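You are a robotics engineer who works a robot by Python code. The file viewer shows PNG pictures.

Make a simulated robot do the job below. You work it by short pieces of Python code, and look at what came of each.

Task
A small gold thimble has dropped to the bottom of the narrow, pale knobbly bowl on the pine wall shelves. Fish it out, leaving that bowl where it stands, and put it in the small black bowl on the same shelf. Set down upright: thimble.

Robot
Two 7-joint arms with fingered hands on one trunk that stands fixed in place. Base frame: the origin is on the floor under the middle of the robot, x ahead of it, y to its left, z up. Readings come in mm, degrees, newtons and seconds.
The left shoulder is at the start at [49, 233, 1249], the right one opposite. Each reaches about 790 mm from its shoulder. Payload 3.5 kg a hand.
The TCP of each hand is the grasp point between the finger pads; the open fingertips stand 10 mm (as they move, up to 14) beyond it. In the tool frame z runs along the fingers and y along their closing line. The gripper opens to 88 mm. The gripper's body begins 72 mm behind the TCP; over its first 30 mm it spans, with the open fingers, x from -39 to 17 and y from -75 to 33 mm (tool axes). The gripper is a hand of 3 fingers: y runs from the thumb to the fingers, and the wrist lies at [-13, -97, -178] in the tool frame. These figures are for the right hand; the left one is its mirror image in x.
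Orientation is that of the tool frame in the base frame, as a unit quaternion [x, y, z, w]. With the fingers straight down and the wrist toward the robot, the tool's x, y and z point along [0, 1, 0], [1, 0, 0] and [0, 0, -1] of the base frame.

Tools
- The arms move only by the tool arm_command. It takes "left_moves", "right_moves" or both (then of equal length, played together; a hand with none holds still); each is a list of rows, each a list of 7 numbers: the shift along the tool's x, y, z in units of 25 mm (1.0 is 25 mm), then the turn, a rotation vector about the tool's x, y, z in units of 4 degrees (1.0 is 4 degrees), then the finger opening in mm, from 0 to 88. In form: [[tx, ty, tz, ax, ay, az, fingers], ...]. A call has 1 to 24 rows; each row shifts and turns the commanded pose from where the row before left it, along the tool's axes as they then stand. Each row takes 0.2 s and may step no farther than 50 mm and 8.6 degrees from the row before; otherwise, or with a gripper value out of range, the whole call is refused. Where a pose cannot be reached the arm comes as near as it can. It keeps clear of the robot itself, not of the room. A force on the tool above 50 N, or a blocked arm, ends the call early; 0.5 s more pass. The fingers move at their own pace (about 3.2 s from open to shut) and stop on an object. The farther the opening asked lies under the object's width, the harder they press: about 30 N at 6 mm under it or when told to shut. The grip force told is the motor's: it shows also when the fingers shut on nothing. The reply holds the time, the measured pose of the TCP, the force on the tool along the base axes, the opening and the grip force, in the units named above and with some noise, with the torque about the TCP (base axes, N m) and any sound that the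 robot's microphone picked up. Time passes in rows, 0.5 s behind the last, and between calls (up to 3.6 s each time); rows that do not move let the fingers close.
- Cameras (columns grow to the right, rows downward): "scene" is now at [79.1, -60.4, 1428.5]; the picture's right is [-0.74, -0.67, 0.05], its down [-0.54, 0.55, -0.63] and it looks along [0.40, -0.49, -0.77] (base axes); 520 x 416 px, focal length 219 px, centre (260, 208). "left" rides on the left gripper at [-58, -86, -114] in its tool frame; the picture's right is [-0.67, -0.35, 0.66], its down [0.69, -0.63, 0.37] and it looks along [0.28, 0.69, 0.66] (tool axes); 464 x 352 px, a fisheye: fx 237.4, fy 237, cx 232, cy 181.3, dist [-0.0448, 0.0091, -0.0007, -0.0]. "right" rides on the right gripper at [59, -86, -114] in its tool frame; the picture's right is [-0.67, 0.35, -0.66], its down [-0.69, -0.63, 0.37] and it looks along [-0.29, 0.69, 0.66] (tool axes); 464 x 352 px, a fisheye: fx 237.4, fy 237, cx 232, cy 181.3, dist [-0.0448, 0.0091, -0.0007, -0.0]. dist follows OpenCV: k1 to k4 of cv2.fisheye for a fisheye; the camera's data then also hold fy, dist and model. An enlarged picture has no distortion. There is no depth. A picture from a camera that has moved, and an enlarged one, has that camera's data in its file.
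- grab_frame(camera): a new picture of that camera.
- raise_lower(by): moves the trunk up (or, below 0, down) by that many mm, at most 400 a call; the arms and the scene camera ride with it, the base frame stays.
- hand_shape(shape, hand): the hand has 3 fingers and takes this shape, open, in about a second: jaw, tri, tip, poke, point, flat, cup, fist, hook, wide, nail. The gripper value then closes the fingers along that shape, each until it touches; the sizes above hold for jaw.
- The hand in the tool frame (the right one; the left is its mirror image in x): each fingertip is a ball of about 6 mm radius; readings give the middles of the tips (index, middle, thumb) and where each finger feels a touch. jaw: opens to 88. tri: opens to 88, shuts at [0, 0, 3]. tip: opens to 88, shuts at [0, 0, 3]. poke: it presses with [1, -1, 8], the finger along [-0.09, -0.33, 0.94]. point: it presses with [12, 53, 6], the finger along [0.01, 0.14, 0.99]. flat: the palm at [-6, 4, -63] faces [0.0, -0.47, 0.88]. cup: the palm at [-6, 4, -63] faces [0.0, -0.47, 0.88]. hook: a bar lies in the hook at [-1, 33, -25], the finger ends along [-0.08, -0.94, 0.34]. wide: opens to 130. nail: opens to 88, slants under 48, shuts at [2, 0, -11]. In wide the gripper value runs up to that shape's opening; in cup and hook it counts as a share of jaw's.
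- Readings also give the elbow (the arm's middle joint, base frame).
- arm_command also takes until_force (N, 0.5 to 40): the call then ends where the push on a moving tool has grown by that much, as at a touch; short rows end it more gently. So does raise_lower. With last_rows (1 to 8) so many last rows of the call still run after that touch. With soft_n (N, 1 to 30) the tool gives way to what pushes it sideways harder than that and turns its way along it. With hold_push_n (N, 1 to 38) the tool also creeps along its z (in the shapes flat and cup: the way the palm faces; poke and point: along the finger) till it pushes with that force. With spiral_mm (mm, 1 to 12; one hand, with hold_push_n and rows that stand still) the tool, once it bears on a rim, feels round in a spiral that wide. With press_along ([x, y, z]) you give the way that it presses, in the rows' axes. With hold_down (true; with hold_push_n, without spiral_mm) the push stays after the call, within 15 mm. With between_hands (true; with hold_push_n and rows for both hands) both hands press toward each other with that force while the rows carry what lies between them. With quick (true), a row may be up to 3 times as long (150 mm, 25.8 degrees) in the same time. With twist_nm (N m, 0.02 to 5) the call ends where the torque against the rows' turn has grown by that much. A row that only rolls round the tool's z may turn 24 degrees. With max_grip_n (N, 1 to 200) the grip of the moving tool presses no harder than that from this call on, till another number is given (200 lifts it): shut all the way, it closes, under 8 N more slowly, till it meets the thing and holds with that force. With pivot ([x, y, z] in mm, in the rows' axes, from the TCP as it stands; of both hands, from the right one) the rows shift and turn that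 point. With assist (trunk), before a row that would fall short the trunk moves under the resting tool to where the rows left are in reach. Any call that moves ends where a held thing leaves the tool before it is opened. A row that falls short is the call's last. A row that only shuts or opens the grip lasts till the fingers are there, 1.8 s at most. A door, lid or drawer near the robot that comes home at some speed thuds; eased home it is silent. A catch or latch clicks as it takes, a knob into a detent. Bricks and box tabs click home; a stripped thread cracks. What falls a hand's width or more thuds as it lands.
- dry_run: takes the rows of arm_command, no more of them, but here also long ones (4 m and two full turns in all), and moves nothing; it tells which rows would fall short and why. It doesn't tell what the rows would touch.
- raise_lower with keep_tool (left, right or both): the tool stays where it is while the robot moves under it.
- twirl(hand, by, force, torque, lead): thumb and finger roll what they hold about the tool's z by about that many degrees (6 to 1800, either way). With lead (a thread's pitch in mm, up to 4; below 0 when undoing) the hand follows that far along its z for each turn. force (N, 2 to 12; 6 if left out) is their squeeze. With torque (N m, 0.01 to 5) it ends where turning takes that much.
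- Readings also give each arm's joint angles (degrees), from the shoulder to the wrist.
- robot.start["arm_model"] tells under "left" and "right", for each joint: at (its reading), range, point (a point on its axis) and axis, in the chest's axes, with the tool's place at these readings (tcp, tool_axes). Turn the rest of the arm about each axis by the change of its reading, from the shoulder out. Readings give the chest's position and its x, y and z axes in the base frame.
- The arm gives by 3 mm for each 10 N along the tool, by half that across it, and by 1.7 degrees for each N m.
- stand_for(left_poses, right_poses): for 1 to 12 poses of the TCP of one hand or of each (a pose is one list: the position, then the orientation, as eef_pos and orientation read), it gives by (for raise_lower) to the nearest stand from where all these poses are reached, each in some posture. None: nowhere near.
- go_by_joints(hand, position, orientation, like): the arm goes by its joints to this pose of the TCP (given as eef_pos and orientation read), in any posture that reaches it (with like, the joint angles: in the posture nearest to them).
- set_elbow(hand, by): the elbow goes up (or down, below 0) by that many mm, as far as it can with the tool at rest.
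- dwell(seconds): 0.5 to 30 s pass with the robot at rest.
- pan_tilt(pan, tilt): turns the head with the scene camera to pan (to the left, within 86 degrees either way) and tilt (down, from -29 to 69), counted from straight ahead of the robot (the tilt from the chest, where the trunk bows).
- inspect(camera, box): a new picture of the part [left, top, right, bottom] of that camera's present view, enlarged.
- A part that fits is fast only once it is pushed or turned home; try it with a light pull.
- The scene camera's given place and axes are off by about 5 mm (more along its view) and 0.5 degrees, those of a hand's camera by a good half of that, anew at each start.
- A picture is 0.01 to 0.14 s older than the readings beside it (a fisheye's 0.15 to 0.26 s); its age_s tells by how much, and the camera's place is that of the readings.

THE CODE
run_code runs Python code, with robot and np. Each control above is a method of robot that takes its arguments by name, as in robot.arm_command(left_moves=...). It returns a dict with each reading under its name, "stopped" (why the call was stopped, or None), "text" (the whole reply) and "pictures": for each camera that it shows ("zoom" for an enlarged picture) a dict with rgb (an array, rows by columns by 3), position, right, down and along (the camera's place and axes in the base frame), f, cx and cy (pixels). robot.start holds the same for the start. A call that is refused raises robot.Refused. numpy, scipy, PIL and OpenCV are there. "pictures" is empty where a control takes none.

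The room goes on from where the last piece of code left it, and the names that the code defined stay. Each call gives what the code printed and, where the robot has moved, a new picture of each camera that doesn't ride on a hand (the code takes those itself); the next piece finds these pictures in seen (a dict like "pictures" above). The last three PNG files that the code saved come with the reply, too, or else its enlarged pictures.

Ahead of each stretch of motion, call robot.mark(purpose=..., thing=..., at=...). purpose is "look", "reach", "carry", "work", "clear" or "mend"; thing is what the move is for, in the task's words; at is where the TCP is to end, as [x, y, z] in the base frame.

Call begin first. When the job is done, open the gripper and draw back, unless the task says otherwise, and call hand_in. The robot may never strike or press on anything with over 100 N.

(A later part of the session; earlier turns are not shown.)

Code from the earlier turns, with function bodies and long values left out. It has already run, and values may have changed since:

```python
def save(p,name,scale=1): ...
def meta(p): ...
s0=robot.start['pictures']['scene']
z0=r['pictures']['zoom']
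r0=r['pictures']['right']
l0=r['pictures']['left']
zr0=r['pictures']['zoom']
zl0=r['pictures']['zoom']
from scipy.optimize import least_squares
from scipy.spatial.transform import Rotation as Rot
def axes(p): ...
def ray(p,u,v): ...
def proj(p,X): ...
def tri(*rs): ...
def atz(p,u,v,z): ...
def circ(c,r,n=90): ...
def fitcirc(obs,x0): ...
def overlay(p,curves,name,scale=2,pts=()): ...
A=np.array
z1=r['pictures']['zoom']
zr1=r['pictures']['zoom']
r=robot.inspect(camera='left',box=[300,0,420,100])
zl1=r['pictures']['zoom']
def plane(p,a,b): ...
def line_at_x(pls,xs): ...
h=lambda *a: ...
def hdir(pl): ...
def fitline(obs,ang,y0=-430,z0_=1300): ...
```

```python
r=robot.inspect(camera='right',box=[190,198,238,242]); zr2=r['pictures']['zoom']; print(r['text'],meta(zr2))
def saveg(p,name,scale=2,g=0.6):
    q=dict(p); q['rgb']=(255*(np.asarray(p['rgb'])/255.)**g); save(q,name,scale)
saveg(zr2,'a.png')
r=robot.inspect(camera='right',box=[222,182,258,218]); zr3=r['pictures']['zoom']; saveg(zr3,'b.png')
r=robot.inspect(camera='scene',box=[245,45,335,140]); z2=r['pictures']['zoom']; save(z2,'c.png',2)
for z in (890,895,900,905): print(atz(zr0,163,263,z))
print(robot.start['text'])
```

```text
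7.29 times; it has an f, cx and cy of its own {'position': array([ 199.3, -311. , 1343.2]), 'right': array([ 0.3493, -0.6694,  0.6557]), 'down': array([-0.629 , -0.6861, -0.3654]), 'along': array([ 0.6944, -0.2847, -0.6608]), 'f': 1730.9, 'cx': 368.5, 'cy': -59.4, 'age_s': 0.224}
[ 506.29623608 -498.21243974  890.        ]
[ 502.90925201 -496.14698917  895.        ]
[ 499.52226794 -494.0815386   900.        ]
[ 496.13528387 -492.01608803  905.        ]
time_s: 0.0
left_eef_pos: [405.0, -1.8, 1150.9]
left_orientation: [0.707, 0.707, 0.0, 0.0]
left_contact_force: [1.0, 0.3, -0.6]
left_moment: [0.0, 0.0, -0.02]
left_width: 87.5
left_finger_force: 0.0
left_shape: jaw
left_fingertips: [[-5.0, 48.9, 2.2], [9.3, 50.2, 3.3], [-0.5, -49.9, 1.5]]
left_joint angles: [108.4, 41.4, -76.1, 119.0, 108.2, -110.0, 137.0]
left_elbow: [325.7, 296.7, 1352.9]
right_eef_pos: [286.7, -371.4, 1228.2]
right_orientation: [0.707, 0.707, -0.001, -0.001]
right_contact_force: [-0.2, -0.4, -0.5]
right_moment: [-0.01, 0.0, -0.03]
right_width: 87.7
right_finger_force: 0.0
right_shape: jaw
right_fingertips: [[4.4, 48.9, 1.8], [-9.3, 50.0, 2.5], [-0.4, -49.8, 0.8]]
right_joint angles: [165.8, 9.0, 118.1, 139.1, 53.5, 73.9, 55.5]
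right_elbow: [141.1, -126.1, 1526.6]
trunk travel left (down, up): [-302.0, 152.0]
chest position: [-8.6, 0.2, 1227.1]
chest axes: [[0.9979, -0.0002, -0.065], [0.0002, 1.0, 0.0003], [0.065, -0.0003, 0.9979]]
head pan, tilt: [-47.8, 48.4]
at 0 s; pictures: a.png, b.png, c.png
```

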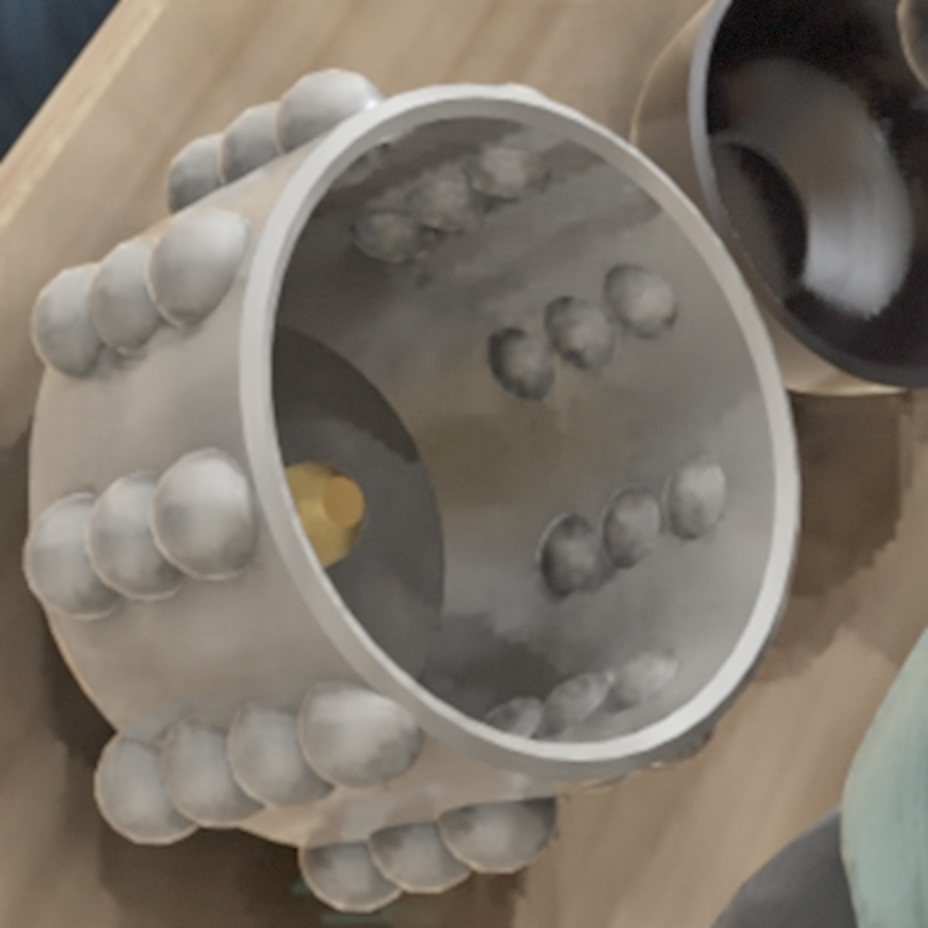

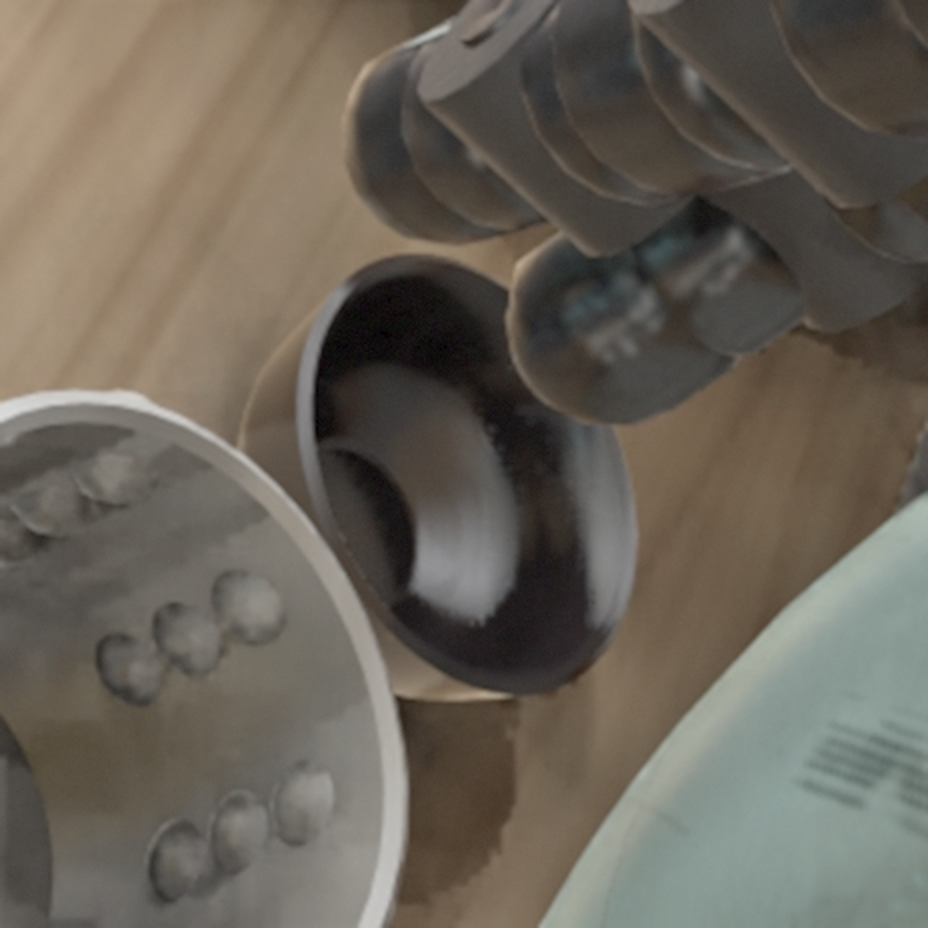

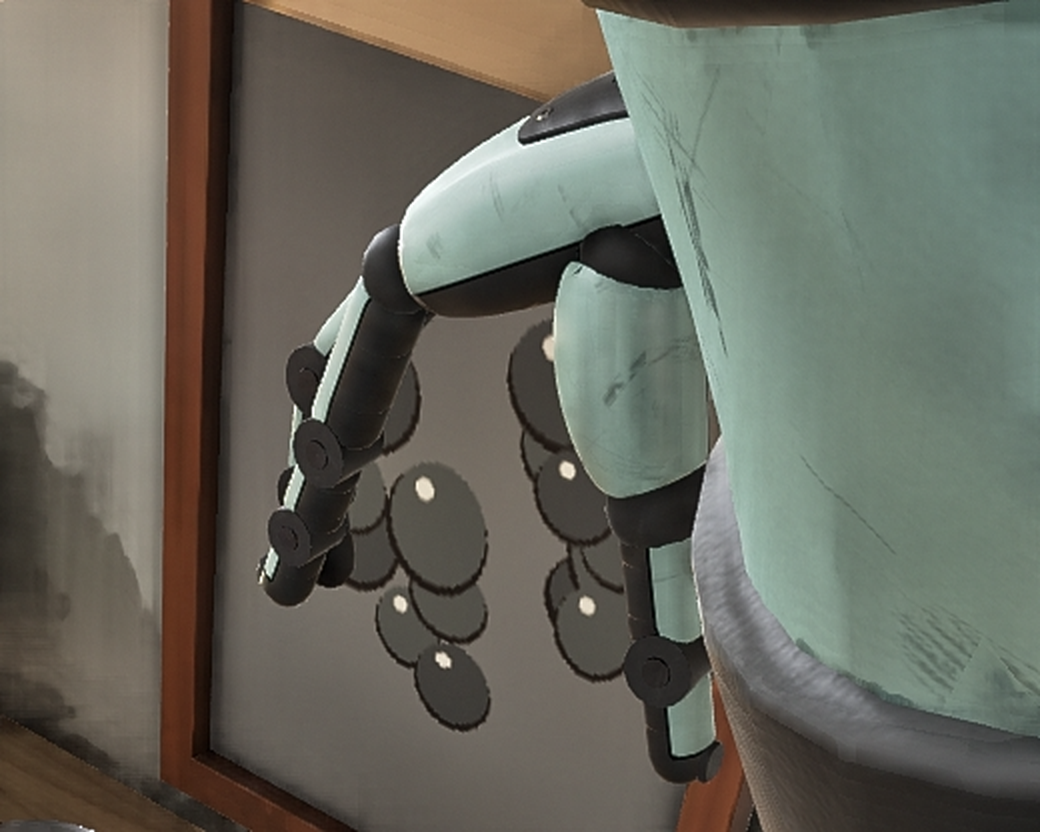

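```python
am=robot.start['arm_model']['right']
def fk(q,st):
    P=A(am['point'],float); Ax=A(am['axis'],float); Ax/=np.linalg.norm(Ax,axis=1)[:,None]
    R=np.eye(3); t=np.zeros(3); pts=[]
    for i in range(7):
        pts.append(R@P[i]+t)
        Ri=Rot.from_rotvec(Ax[i]*np.radians(q[i]-am['at'][i])).as_matrix()
        t=R@(P[i]-Ri@P[i])+t; R=R@Ri
    C=A(st['chest axes']).T; c=A(st['chest position'])
    return C@(R@A(am['tcp'])+t)+c, C@R@A(am['tool_axes']).T, A(pts)@C.T+c
st=robot.start
print(fk(st['right_joint angles'],st))
R0=A([[0,1,0],[1,0,0],[0,0,-1]],float).T
def Rz(a): return Rot.from_euler('z',a,degrees=True).as_matrix()
def quat(R): return Rot.from_matrix(R).as_quat().round(5).tolist()
def rows_from(p,R,poses):
    rows=[]
    for p2,R2,w in poses:
        rows.append([*(R.T@(p2-p)/25),*(np.degrees(Rot.from_matrix(R.T@R2).as_rotvec())/4),w]); p,R=p2,R2
    return [[float(x) for x in r_] for r_ in rows]
p0=A(st['right_eef_pos'])
for yaw in (0,-30,-45,-60,-75,-90):
    R=Rz(yaw)@R0
    print('YAW',yaw,robot.stand_for(right_poses=[[497,-493,1010,*quat(R)],[497,-493,888,*quat(R)],[622,-547,980,*quat(R)],[622,-547,886,*quat(R)]])['text'])
    rows=rows_from(p0,R0,[(A([400,-370,1080.]),Rz(yaw/2)@R0,40),(A([497,-493,1010.]),R,36),(A([497,-493,888.]),R,36),(A([497,-493,985.]),R,36),(A([622,-547,975.]),R,36),(A([622,-547,886.]),R,36)])
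    r=robot.dry_run(right_moves=rows); print(r['text'])
print(r.keys())
```

```text
(array([ 283.50390854, -369.73788842, 1229.51334843]), array([[ 1.02722577e-03,  1.00006806e+00, -1.27703559e-04],
       [ 9.99997792e-01, -1.06599416e-03,  1.89059204e-03],
       [ 1.89808363e-03, -1.29667190e-04, -1.00006686e+00]]), array([[  28.85821   , -172.50783   , 1225.70838   ],
       [  36.09107324, -228.22130296, 1262.79579325],
       [  62.96896015, -190.3550351 , 1340.30756699],
       [ 140.2176175 , -125.93697005, 1527.74572075],
       [ 166.36242073, -215.12233507, 1503.76770489],
       [ 186.67001277, -382.63382754, 1407.33585544],
       [ 219.75214212, -382.66950805, 1363.36574493]]))
YAW 0 by: -300.0
right hand would fall short: row 6 (row 6: the arm is stretched; short by 27.0 mm and 0.0 degrees; the last pose is in reach with the trunk moved by -150.0 mm; with assist the robot looks for a place from which the rows are in reach)
right fingertips at the last pose, as now bent (base frame): [[669.0, -541.0, 885.0], [670.0, -555.0, 884.0], [570.0, -546.0, 886.0]]
YAW -30 by: -300.0
right hand would fall short: row 1 (row 1: the arm would meet the robot's body; short by 9.0 mm and 1.0 degrees; another posture of the arm reaches the last pose; with assist the robot looks for a place from which the rows are in reach)
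right fingertips at the last pose, as now bent (base frame): [[665.0, -566.0, 885.0], [659.0, -579.0, 884.0], [577.0, -521.0, 886.0]]
YAW -45 by: -300.0
right hand would fall short: row 1, 2 (row 1: the arm would meet the robot's body; short by 26.0 mm and 3.0 degrees; another posture of the arm reaches the last pose; with assist the robot looks for a place from which the rows are in reach)
right fingertips at the last pose, as now bent (base frame): [[658.0, -577.0, 885.0], [649.0, -588.0, 884.0], [585.0, -511.0, 886.0]]
YAW -60 by: -300.0
right hand would fall short: row 1, 2, 3, 4, 5, 6 (row 1: the arm would meet the robot's body; short by 45.0 mm and 7.0 degrees; another posture of the arm reaches the last pose; with assist the robot looks for a place from which the rows are in reach)
right fingertips at the last pose, as now bent (base frame): [[649.0, -586.0, 885.0], [637.0, -594.0, 884.0], [595.0, -503.0, 886.0]]
YAW -75 by: -300.0
right hand would fall short: row 1, 2, 3, 4, 5, 6 (row 1: the arm would meet the robot's body; short by 147.0 mm and 29.0 degrees; the last pose is in reach with the trunk moved by -150.0 mm; with assist the robot looks for a place from which the rows are in reach)
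right fingertips at the last pose, as now bent (base frame): [[638.0, -592.0, 885.0], [624.0, -597.0, 884.0], [607.0, -498.0, 886.0]]
YAW -90 by: -300.0
right hand would fall short: row 1, 2, 3, 4, 5, 6 (row 1: the arm would meet the robot's body; short by 164.0 mm and 40.0 degrees; the last pose is in reach with the trunk moved by -150.0 mm; with assist the robot looks for a place from which the rows are in reach)
right fingertips at the last pose, as now bent (base frame): [[625.0, -595.0, 885.0], [611.0, -596.0, 884.0], [620.0, -496.0, 886.0]]
dict_keys(['stopped', 'text', 'right hand would fall short', 'right fingertips at the last pose, as now bent (base frame)', 'pictures'])
at 0 s; pictures: scene
```

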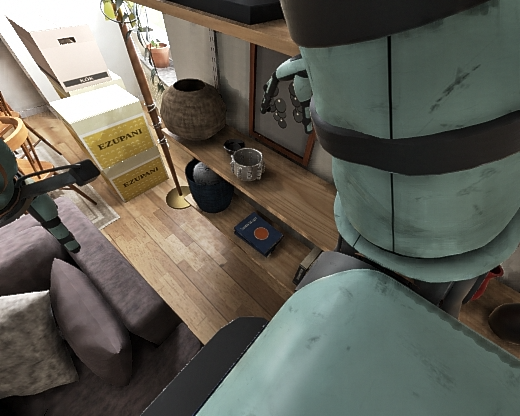

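```python
lo,hi=A(am['range']).T
def ik(p,R,q0,st,j3=None,wq=1e-3):
    def f(q):
        P,RR,pts=fk(q,st)
        e=[*(P-p),*(np.degrees(Rot.from_matrix(R.T@RR).as_rotvec())*3),*(wq*(q-q0))]
        if j3 is not None: e.append(q[2]-j3)
        return e
    o=least_squares(f,np.clip(q0,lo+.1,hi-.1),bounds=(lo,hi)); return o.x,np.linalg.norm(o.fun[:6])
def clear_shelf(pts):
    S=np.vstack([np.linspace(pts[i],pts[j],30) for i,j in((1,3),(3,5),(5,6))])
    dy=np.maximum(S[:,1]+430,0); dz=np.maximum(np.maximum(1300-S[:,2],S[:,2]-1365),0)
    return np.hypot(dy,dz).min()
q0=A(st['right_joint angles'])
for name,p,yaw in(('mid',[440,-360,1060],0),('hover',[497,-493,1000],0),('hover',[497,-493,1000],-25),('grasp',[497,-493,888],-25),('hb',[622,-547,970],-25),('pl',[622,-547,886],-25)):
    print(name,yaw)
    q=q0.copy()
    for j3 in (120,105,90,75,60,45,30):
        q,e=ik(A(p,float),Rz(yaw)@R0,q,st,j3)
        pts=fk(q,st)[2]; print('  ',q.round(0),round(e,1),'elbow',pts[3].round(0),'wrist',pts[5].round(0),'clear',round(clear_shelf(pts)))
print('sofa',tri(ray(s0,*(A([152,492])/2.5)),ray(l0,*h(497,250)),ray(r0,*h(310,113))))
```

```text
mid 0
   [111. -11. 120. 124.  95. 100.  54.] 0.0 elbow [ 314.  -90. 1282.] wrist [ 343. -373. 1238.] clear 85
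   [ 98. -16. 105. 124.  93. 115.  55.] 0.0 elbow [ 313.  -88. 1216.] wrist [ 343. -373. 1238.] clear 85
   [ 85. -18.  90. 125.  91. 129.  56.] 0.0 elbow [ 307.  -99. 1158.] wrist [ 343. -373. 1238.] clear 85
   [ 71. -16.  75. 124.  89. 143.  56.] 0.0 elbow [ 296. -122. 1105.] wrist [ 343. -373. 1238.] clear 85
   [ 58. -11.  60. 124.  85. 161.  54.] 0.0 elbow [ 278. -161. 1055.] wrist [ 343. -373. 1238.] clear 85
   [ 49.  -7.  50. 125.  91. 164.  62.] 6.6 elbow [ 258. -190. 1023.] wrist [ 342. -366. 1234.] clear 92
   [ 31.  19.  28. 123. 126. 164.  99.] 1.5 elbow [ 201. -332.  990.] wrist [ 342. -374. 1236.] clear 85
hover 0
   [ 96.  13. 120.  92. 100.  93.  58.] 0.0 elbow [ 352. -229. 1241.] wrist [ 400. -506. 1178.] clear 102
   [ 84.   7. 105.  93. 105. 106.  61.] 0.0 elbow [ 345. -224. 1178.] wrist [ 400. -506. 1178.] clear 122
   [ 72.   6.  90.  93. 111. 117.  66.] 0.0 elbow [ 328. -233. 1121.] wrist [ 400. -506. 1178.] clear 122
   [ 60.   7.  75.  93. 120. 125.  74.] 0.0 elbow [ 302. -257. 1073.] wrist [ 400. -506. 1178.] clear 122
   [ 48.  13.  60.  92. 133. 129.  86.] 0.0 elbow [ 267. -295. 1035.] wrist [ 400. -506. 1178.] clear 122
   [ 37.  22.  45.  92. 152. 125. 104.] 0.0 elbow [ 225. -346. 1014.] wrist [ 400. -506. 1178.] clear 122
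   [ 32.  29.  36.  91. 164. 121. 116.] 2.6 elbow [ 200. -382. 1015.] wrist [ 402. -503. 1179.] clear 121
hover -25
   [ 98.   5. 120.  98. 107.  73.  87.] 0.0 elbow [ 349. -188. 1240.] wrist [ 404. -464. 1178.] clear 112
   [ 86.  -0. 105.  99. 110.  86.  92.] 0.0 elbow [ 341. -183. 1178.] wrist [ 404. -464. 1178.] clear 122
   [ 74.  -2.  90.  99. 113.  97.  97.] 0.0 elbow [ 325. -193. 1122.] wrist [ 404. -464. 1178.] clear 122
   [ 62.  -0.  75.  99. 117. 107. 104.] 0.0 elbow [ 302. -216. 1073.] wrist [ 404. -464. 1178.] clear 122
   [ 50.   5.  60.  98. 124. 115. 112.] 0.0 elbow [ 272. -254. 1032.] wrist [ 404. -464. 1178.] clear 122
   [ 39.  14.  45.  98. 135. 119. 125.] 0.0 elbow [ 235. -307. 1006.] wrist [ 404. -464. 1178.] clear 122
   [ 30.  27.  30.  97. 152. 118. 143.] 0.0 elbow [ 192. -374. 1005.] wrist [ 404. -464. 1178.] clear 122
grasp -25
   [ 82.   2. 120.  90. 124.  68.  90.] 0.0 elbow [ 336. -198. 1150.] wrist [ 404. -464. 1066.] clear 204
   [ 71.  -3. 105.  90. 127.  76.  98.] 0.0 elbow [ 315. -193. 1101.] wrist [ 404. -464. 1066.] clear 204
   [ 61.  -4.  90.  90. 130.  83. 106.] 0.0 elbow [ 290. -200. 1058.] wrist [ 404. -464. 1066.] clear 204
   [ 50.  -3.  75.  90. 135.  88. 115.] 0.0 elbow [ 261. -219. 1021.] wrist [ 404. -464. 1066.] clear 204
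   [ 40.   2.  60.  90. 141.  92. 125.] 0.0 elbow [ 228. -249.  991.] wrist [ 404. -464. 1066.] clear 204
   [ 30.   9.  45.  89. 150.  94. 137.] 0.0 elbow [ 193. -292.  973.] wrist [ 404. -464. 1066.] clear 204
   [ 23.  20.  30.  89. 161.  93. 153.] 0.0 elbow [ 159. -347.  972.] wrist [ 404. -464. 1066.] clear 204
hb -25
   [ 85.  25. 120.  45.  95.  55. 125.] 0.0 elbow [ 341. -308. 1207.] wrist [ 529. -518. 1148.] clear 123
   [ 80.  22. 105.  45. 105.  62. 127.] 0.0 elbow [ 338. -306. 1181.] wrist [ 529. -518. 1148.] clear 137
   [ 74.  22.  90.  45. 116.  68. 130.] 0.0 elbow [ 330. -310. 1156.] wrist [ 529. -518. 1148.] clear 149
   [ 68.  22.  75.  45. 126.  74. 134.] 0.0 elbow [ 320. -320. 1135.] wrist [ 529. -518. 1148.] clear 152
   [ 62.  25.  60.  45. 137.  77. 139.] 0.0 elbow [ 308. -336. 1118.] wrist [ 529. -518. 1148.] clear 152
   [ 57.  29.  45.  45. 149.  79. 146.] 0.0 elbow [ 295. -356. 1108.] wrist [ 529. -518. 1148.] clear 152
   [ 54.  34.  30.  45. 162.  80. 153.] 0.0 elbow [ 281. -378. 1105.] wrist [ 529. -518. 1148.] clear 152
pl -25
   [ 73.  28. 120.  28.  99.  45. 136.] 0.0 elbow [ 318. -343. 1152.] wrist [ 529. -518. 1064.] clear 170
   [ 70.  27. 105.  28. 111.  49. 137.] 0.0 elbow [ 314. -342. 1139.] wrist [ 529. -518. 1064.] clear 178
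   [ 66.  26.  90.  29. 122.  53. 140.] 0.0 elbow [ 309. -344. 1128.] wrist [ 529. -518. 1064.] clear 183
   [ 62.  27.  75.  28. 134.  56. 144.] 0.0 elbow [ 303. -349. 1118.] wrist [ 529. -518. 1064.] clear 185
   [ 59.  28.  60.  28. 145.  58. 148.] 0.0 elbow [ 295. -356. 1110.] wrist [ 529. -518. 1064.] clear 185
   [ 56.  31.  45.  28. 157.  59. 153.] 0.0 elbow [ 288. -366. 1106.] wrist [ 529. -518. 1064.] clear 183
   [ 54.  32.  34.  29. 164.  60. 158.] 3.2 elbow [ 284. -371. 1103.] wrist [ 530. -514. 1065.] clear 183
sofa (array([950.47578713,   2.71064971, 798.39736252]), [9.437276879413822, 10.881457949766673, 3.21426946683986])
at 0 s; pictures: none, as the robot has not moved
```

```python
def pose(st): return A(st['right_eef_pos'],float),Rot.from_quat(st['right_orientation']).as_matrix()
def intool(p,u,v,st,x):
    P,R=pose(st); o,d=ray(p,u,v); o=R.T@(o-P); d=R.T@d; return (o+d*(x-o[0])/d[0]).round(1)
for n,uv,x in(('mcp',(395,265),10),('pip',(335,445),8),('dip',(303,530),6),('tip',(289,580),4.4),('tb',(625,262),3),('tm',(655,515),2),('tip_j',(670,665),1),('ttip',(677,755),0)):
    print(n,intool(z2,*h(*uv),st,x))
def bez(Ps,t):
    Ps=[A(p,float) for p in Ps]
    while len(Ps)>1: Ps=[(1-t)*a+t*b for a,b in zip(Ps[:-1],Ps[1:])]
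    return Ps[0]
sm=lambda t:(lambda u:u*u*(3-2*u))(min(max(t,0),1))
YAW=-30
N=18
poses=[]
for i in range(1,N+1):
    t=sm(i/N)
    poses.append((bez([p0,[380,-355,1150],[470,-385,1020],[497,-492,1000]],t),Rz(YAW*sm((t-0.3)/0.7))@R0,max(30,88-58*i/12)))
P0,RR0=pose(st)
rows=rows_from(P0,RR0,poses)
print(np.linalg.norm(A(rows)[:,:3],axis=1).max()*25,np.linalg.norm(A(rows)[:,3:6],axis=1).max()*4)
print(robot.dry_run(right_moves=rows)['text'])
for j3 in (118,135):
    q=q0.copy(); out=[]
    for p,R,w in poses:
        q,e=ik(p,R,q,st,j3); out.append(round(clear_shelf(fk(q,st)[2])))
    print(j3,out)
```

```text
mcp [ 10.   23.4 -66.5]
pip [  8.   35.6 -30.6]
dip [  6.   44.  -10.1]
tip [ 4.4 48.3  2.7]
tb [  3.  -19.6 -77.1]
tm [  2.  -34.5 -39.6]
tip_j [  1.  -43.6 -14.2]
ttip [  0.  -48.9   2.7]
30.98437795781458 5.149715500400633
every row is in reach
right fingertips at the last pose, as now bent (base frame): [[541.0, -511.0, 999.0], [534.0, -524.0, 998.0], [452.0, -466.0, 1000.0]]
118 [46, 47, 49, 50, 50, 49, 46, 44, 52, 65, 79, 92, 102, 110, 114, 115, 116, 115]
135 [47, 48, 49, 50, 50, 49, 46, 44, 52, 65, 79, 91, 99, 102, 102, 101, 99, 98]
at 0 s; pictures: scene
```

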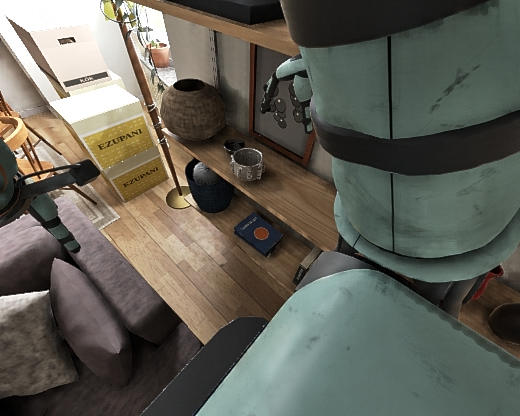

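```python
N=20
poses=[]
for i in range(1,N+1):
    t=sm(i/N)
    poses.append((bez([p0,[385,-315,1180],[480,-350,1005],[497,-492,1000]],t),Rz(YAW*sm((t-0.3)/0.7))@R0,max(30,88-58*i/12)))
rows=rows_from(P0,RR0,poses)
print(np.linalg.norm(A(rows)[:,:3],axis=1).max()*25,np.linalg.norm(A(rows)[:,3:6],axis=1).max()*4)
print(robot.dry_run(right_moves=rows)['text'])
for j3 in (118,135):
    q=q0.copy(); out=[]
    for p,R,w in poses:
        q,e=ik(p,R,q,st,j3); pts=fk(q,st)[2]; out.append((round(clear_shelf(pts)),pts[3].round().astype(int).tolist()))
    print(j3,out)
```

```text
29.788525228509684 4.634392158345472
right hand would fall short: row 11, 12, 13 (row 11: the arm would meet the robot's body; short by 29.0 mm and 4.0 degrees; another posture of the arm reaches the last pose; with assist the robot looks for a place from which the rows are in reach)
right fingertips at the last pose, as now bent (base frame): [[541.0, -511.0, 1000.0], [534.0, -524.0, 999.0], [452.0, -466.0, 1000.0]]
118 [(47, [151, -124, 1523]), (50, [163, -118, 1514]), (55, [181, -109, 1501]), (60, [202, -99, 1481]), (66, [224, -89, 1457]), (69, [246, -81, 1428]), (71, [265, -77, 1398]), (71, [281, -75, 1367]), (71, [293, -74, 1336]), (74, [301, -75, 1309]), (82, [308, -79, 1286]), (91, [314, -86, 1267]), (99, [320, -97, 1253]), (107, [326, -109, 1243]), (112, [332, -124, 1237]), (116, [337, -140, 1233]), (117, [342, -155, 1231]), (117, [345, -167, 1231]), (116, [346, -175, 1231]), (115, [347, -178, 1231])]
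135 [(48, [120, -139, 1539]), (51, [121, -140, 1539]), (56, [122, -141, 1539]), (61, [124, -147, 1541]), (66, [136, -149, 1537]), (69, [174, -131, 1514]), (71, [208, -118, 1487]), (71, [239, -110, 1457]), (71, [263, -105, 1425]), (74, [282, -102, 1395]), (82, [297, -104, 1369]), (91, [308, -110, 1348]), (99, [318, -119, 1332]), (107, [326, -132, 1320]), (110, [333, -148, 1312]), (110, [338, -164, 1308]), (107, [342, -179, 1305]), (103, [344, -192, 1304]), (99, [345, -201, 1304]), (98, [345, -204, 1304])]
at 0 s; pictures: scene
```

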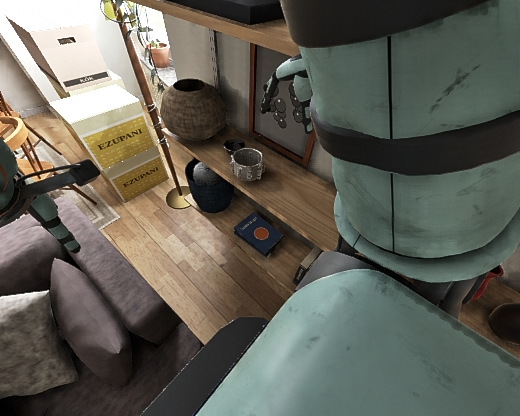

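```python
def mk(P1,P2,ty,N=20,end=[497,-492,1000]):
    poses=[]
    for i in range(1,N+1):
        t=sm(i/N)
        poses.append((bez([p0,P1,P2,end],t),Rz(YAW*sm((t-ty)/(1-ty)))@R0,max(30,88-58*i/12)))
    return poses
for P1,P2,ty in(([385,-315,1180],[480,-350,1005],0.55),([390,-320,1190],[490,-375,1010],0.5),([420,-320,1200],[510,-375,1010],0.5),([420,-325,1200],[510,-385,1010],0.45),([400,-320,1180],[500,-390,1005],0.5)):
    poses=mk(P1,P2,ty); rows=rows_from(P0,RR0,poses)
    print(P1,P2,ty,np.linalg.norm(A(rows)[:,:3],axis=1).max()*25,np.linalg.norm(A(rows)[:,3:6],axis=1).max()*4)
    print(robot.dry_run(right_moves=rows)['text'].split('\n')[0])
    q=q0.copy(); out=[]
    for p,R,w in poses:
        q,e=ik(p,R,q,st,120); pts=fk(q,st)[2]; out.append(round(clear_shelf(pts)))
    print(out)
```

```text
[385, -315, 1180] [480, -350, 1005] 0.55 29.788525228509688 6.454179639917684
every row is in reach
[47, 50, 55, 60, 66, 69, 71, 71, 67, 65, 68, 79, 92, 102, 111, 115, 116, 116, 114, 114]
[390, -320, 1190] [490, -375, 1010] 0.5 30.485774678002535 5.88327120749999
every row is in reach
[47, 50, 54, 58, 62, 65, 65, 63, 57, 52, 58, 71, 85, 98, 107, 112, 115, 115, 114, 114]
[420, -320, 1200] [510, -375, 1010] 0.5 30.76158814203071 5.88327120749999
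every row is in reach
[47, 50, 54, 58, 62, 65, 65, 63, 57, 51, 56, 69, 84, 97, 106, 112, 115, 115, 114, 114]
[420, -325, 1200] [510, -385, 1010] 0.45 30.873336356716262 5.583198183696466
every row is in reach
[47, 50, 53, 57, 60, 62, 61, 58, 52, 47, 54, 68, 83, 96, 106, 112, 114, 115, 114, 114]
[400, -320, 1180] [500, -390, 1005] 0.5 30.74983941949857 5.88327120749999
every row is in reach
[47, 50, 54, 58, 61, 63, 62, 59, 53, 50, 58, 72, 87, 100, 108, 113, 115, 115, 114, 114]
at 0 s; pictures: scene
```

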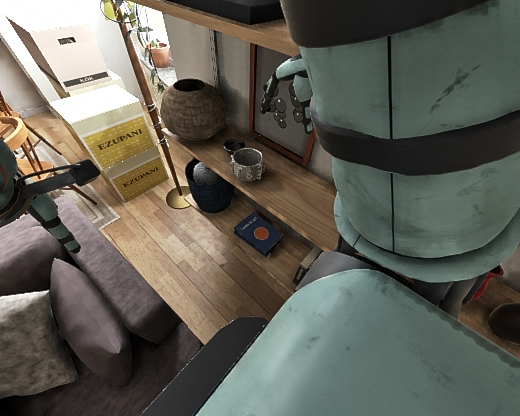

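```python
poses=mk([385,-315,1180],[480,-350,1005],0.55); rows=rows_from(P0,RR0,poses)
robot.mark(purpose='reach',thing='thimble',at=[497,-492,1000])
st1=robot.arm_command(right_moves=rows); print(st1['text'])
r=robot.grab_frame(camera='right'); r1=r['pictures']['right']; save(r1,'a.png',2); print(meta(r1))
print(proj(r1,A([[497,-492,900],[497,-492,953],[622,-547,915]])))
```

```text
time_s: 5.2
left_eef_pos: [405.0, -2.3, 1150.7]
left_orientation: [0.707, 0.707, -0.001, 0.0]
left_contact_force: [0.2, 0.4, 0.6]
left_moment: [0.01, 0.01, 0.01]
left_width: 87.5
left_finger_force: 0.1
left_shape: jaw
left_fingertips: [[-5.0, 48.9, 2.2], [9.3, 50.2, 3.3], [-0.5, -49.9, 1.5]]
left_joint angles: [108.2, 41.3, -76.2, 119.2, 108.0, -109.9, 137.2]
left_elbow: [326.3, 297.5, 1355.4]
right_eef_pos: [495.2, -491.0, 1002.5]
right_orientation: [0.865, 0.501, 0.002, -0.002]
right_contact_force: [0.1, 0.0, 0.0]
right_moment: [0.02, 0.0, -0.01]
right_width: 30.0
right_finger_force: 0.1
right_shape: jaw
right_fingertips: [[4.7, 20.6, 2.6], [-9.1, 20.8, 3.4], [0.1, -20.7, 2.0]]
right_joint angles: [109.3, 11.8, 134.7, 100.2, 107.3, 55.5, 86.7]
right_elbow: [343.9, -199.9, 1305.8]
right joints allow a turn about the tool's z of: [30.0, -130.0]
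trunk travel left (down, up): [-302.0, 152.0]
chest position: [-8.0, -0.2, 1227.9]
chest axes: [[0.9979, 0.0, -0.0646], [0.0, 1.0, 0.0006], [0.0646, -0.0006, 0.9979]]
head pan, tilt: [-47.8, 48.4]
{'position': array([ 447.7, -396.5, 1117.1]), 'right': array([-0.0308, -0.7581,  0.6514]), 'down': array([-0.886 , -0.2811, -0.369 ]), 'along': array([ 0.4628, -0.5884, -0.6631]), 'f': 237.4, 'cx': 232.0, 'cy': 181.3, 'fy': 237.0, 'dist': array([-0.0448,  0.0091, -0.0007, -0.    ]), 'model': 'fisheye', 'age_s': 0.199}
[[161.48683099 244.44820453]
 [187.96603725 234.6709379 ]
 [214.20977455 152.17878131]]
at 5 s; pictures: scene, a.png
```

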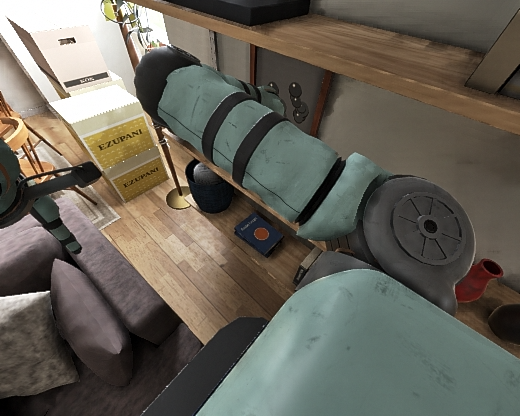

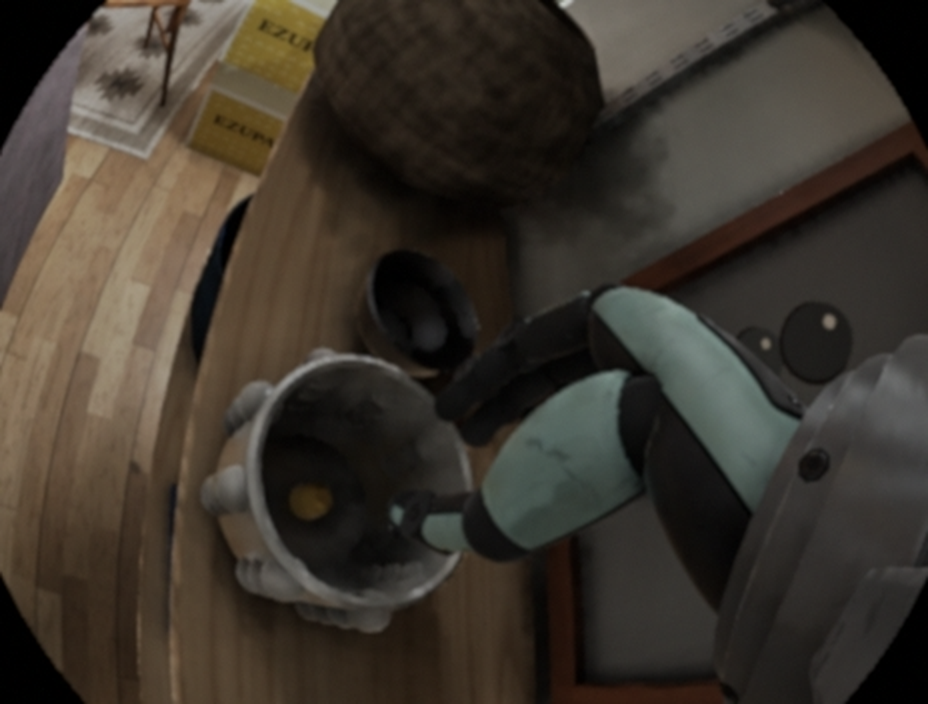

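```python
r=robot.inspect(camera='right',box=[110,168,250,316]); zk1=r['pictures']['zoom']; saveg(zk1,'a.png'); print(meta(zk1))
r=robot.inspect(camera='right',box=[128,222,184,278]); zt1=r['pictures']['zoom']; saveg(zt1,'b.png'); print(meta(zt1))
r=robot.inspect(camera='right',box=[172,118,248,194]); zb1=r['pictures']['zoom']; saveg(zb1,'c.png'); print(meta(zb1))
```

```text
{'position': array([ 447.7, -396.5, 1117.1]), 'right': array([-0.0308, -0.7581,  0.6514]), 'down': array([-0.886 , -0.2811, -0.369 ]), 'along': array([ 0.4628, -0.5884, -0.6631]), 'f': 577.0, 'cx': 400.3, 'cy': 36.0, 'age_s': 0.199}
{'position': array([ 447.7, -396.5, 1117.1]), 'right': array([-0.0308, -0.7581,  0.6514]), 'down': array([-0.886 , -0.2811, -0.369 ]), 'along': array([ 0.4628, -0.5884, -0.6631]), 'f': 1537.9, 'cx': 783.1, 'cy': -268.2, 'age_s': 0.199}
{'position': array([ 447.7, -396.5, 1117.1]), 'right': array([-0.0308, -0.7581,  0.6514]), 'down': array([-0.886 , -0.2811, -0.369 ]), 'along': array([ 0.4628, -0.5884, -0.6631]), 'f': 1378.9, 'cx': 367.5, 'cy': 388.3, 'age_s': 0.199}
at 5 s; pictures: a.png, b.png, c.png
```

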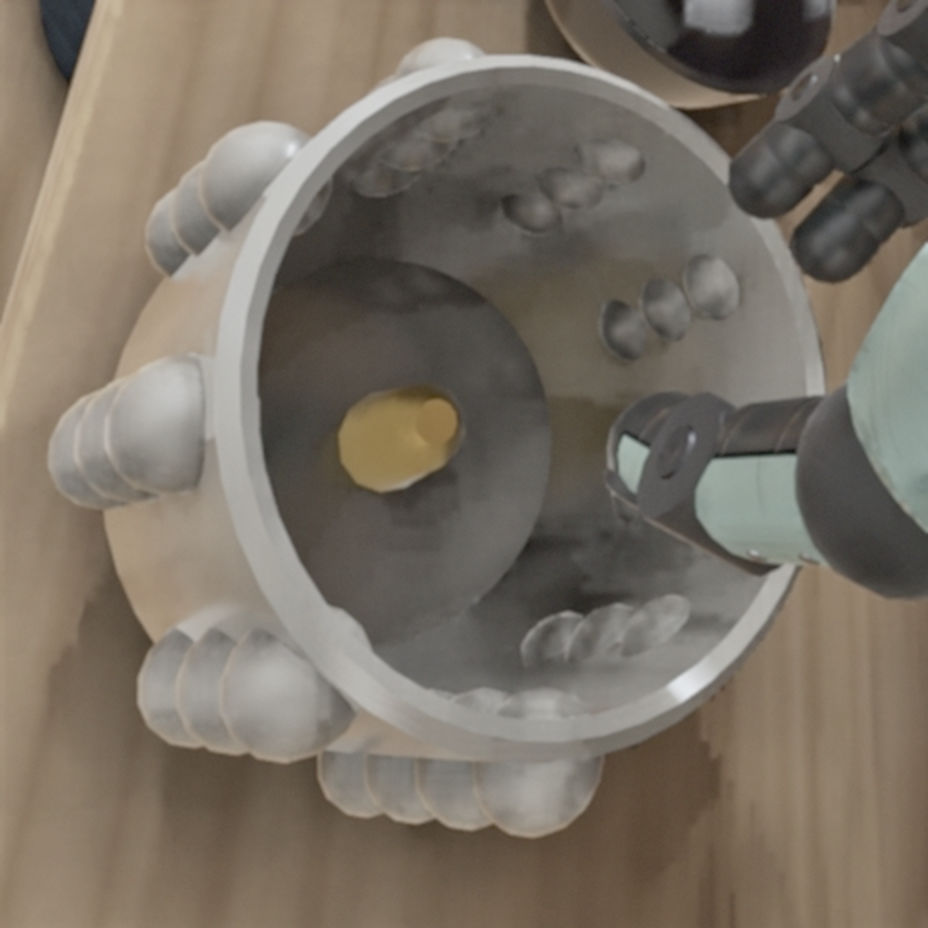

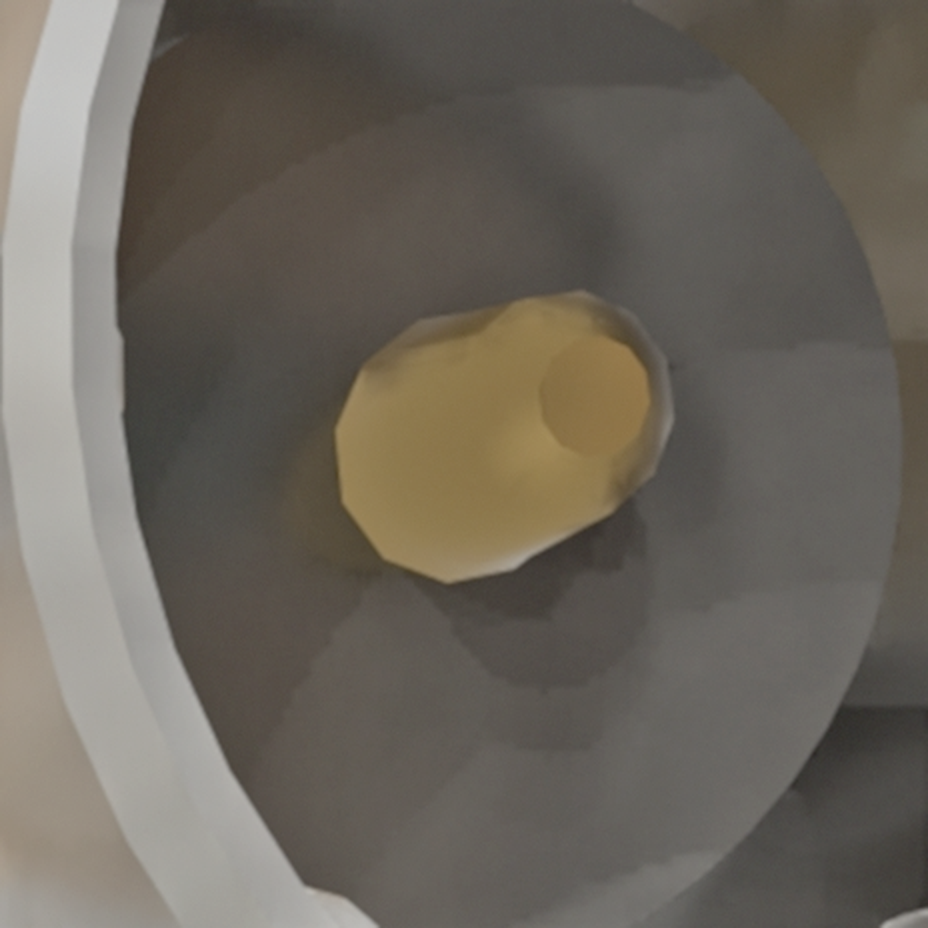

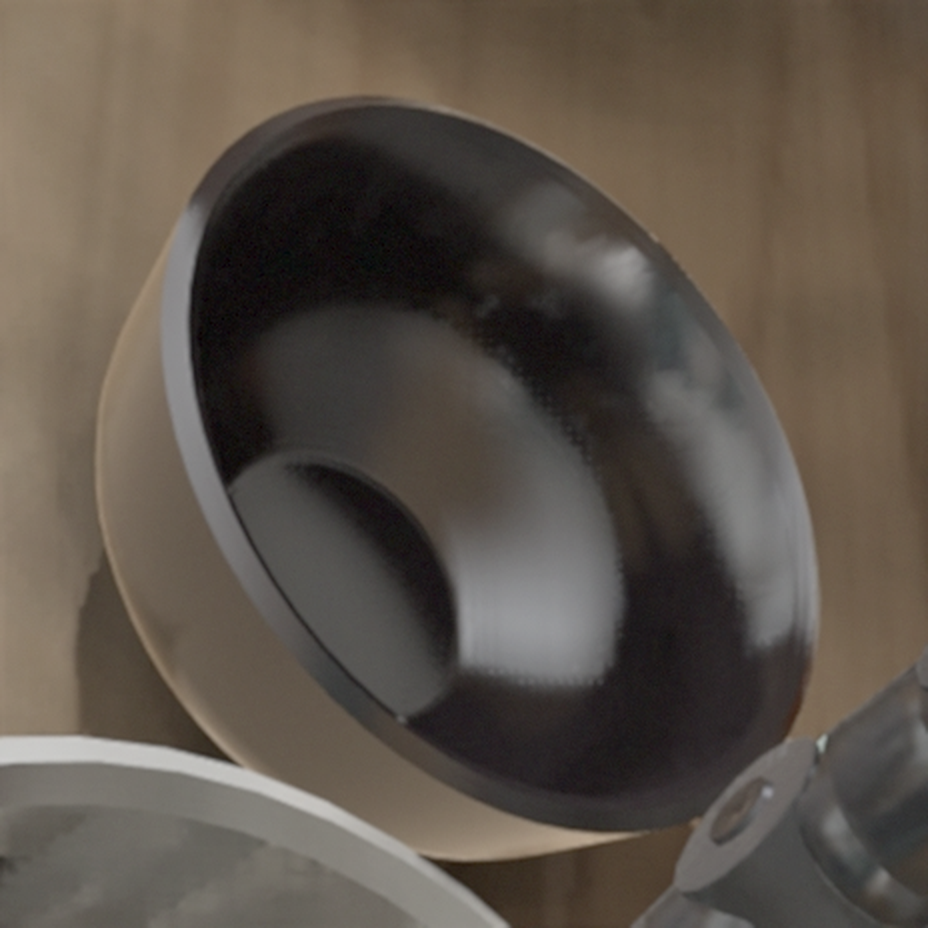

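```python
r=robot.inspect(camera='right',box=[185,185,270,275]); zf1=r['pictures']['zoom']
def tipsw(st):
    P,R=pose(st); return P+A(st['right_fingertips'])@R.T
def ballcirc(p,X,r):
    d=X-p['position']; d/=np.linalg.norm(d); a=np.cross(d,[0,0,1]); a/=np.linalg.norm(a); b=np.cross(d,a); t=np.linspace(0,2*np.pi,50)
    return X+r*(np.outer(np.cos(t),a)+np.outer(np.sin(t),b))
def G(p,g=0.6):
    q=dict(p); q['rgb']=(255*(np.asarray(p['rgb'])/255.)**g); return q
overlay(G(zf1),[ballcirc(zf1,X,6) for X in tipsw(st1)],'a.png',2,tipsw(st1))
overlay(G(zr3),[ballcirc(zr3,X,6) for X in tipsw(st)],'b.png',2,tipsw(st))
print(proj(zf1,tipsw(st1))*2, proj(zr3,tipsw(st))*2)
for s,p in((st,zr3),(st1,zf1)):
    P,R=pose(s); print(R.T@(p['position']-P), (R.T@axes(p)).T.round(4))
```

```text
[[482.32447618 119.64663208]
 [597.57414047 241.26579366]
 [300.7801905  613.54923912]] [[ 500.57229529  102.81109182]
 [ 659.5556019   265.88440325]
 [-290.10591728 1929.80830751]]
[  60.4         -87.72496789 -114.75229849] [[-0.6694  0.3475 -0.6566]
 [-0.6861 -0.628   0.3672]
 [-0.2848  0.6963  0.6588]]
[  58.95842555  -88.39228909 -114.15063419] [[-0.6693  0.3496 -0.6555]
 [-0.6866 -0.6281  0.3661]
 [-0.2837  0.6952  0.6605]]
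at 5 s; pictures: a.png, b.png
```

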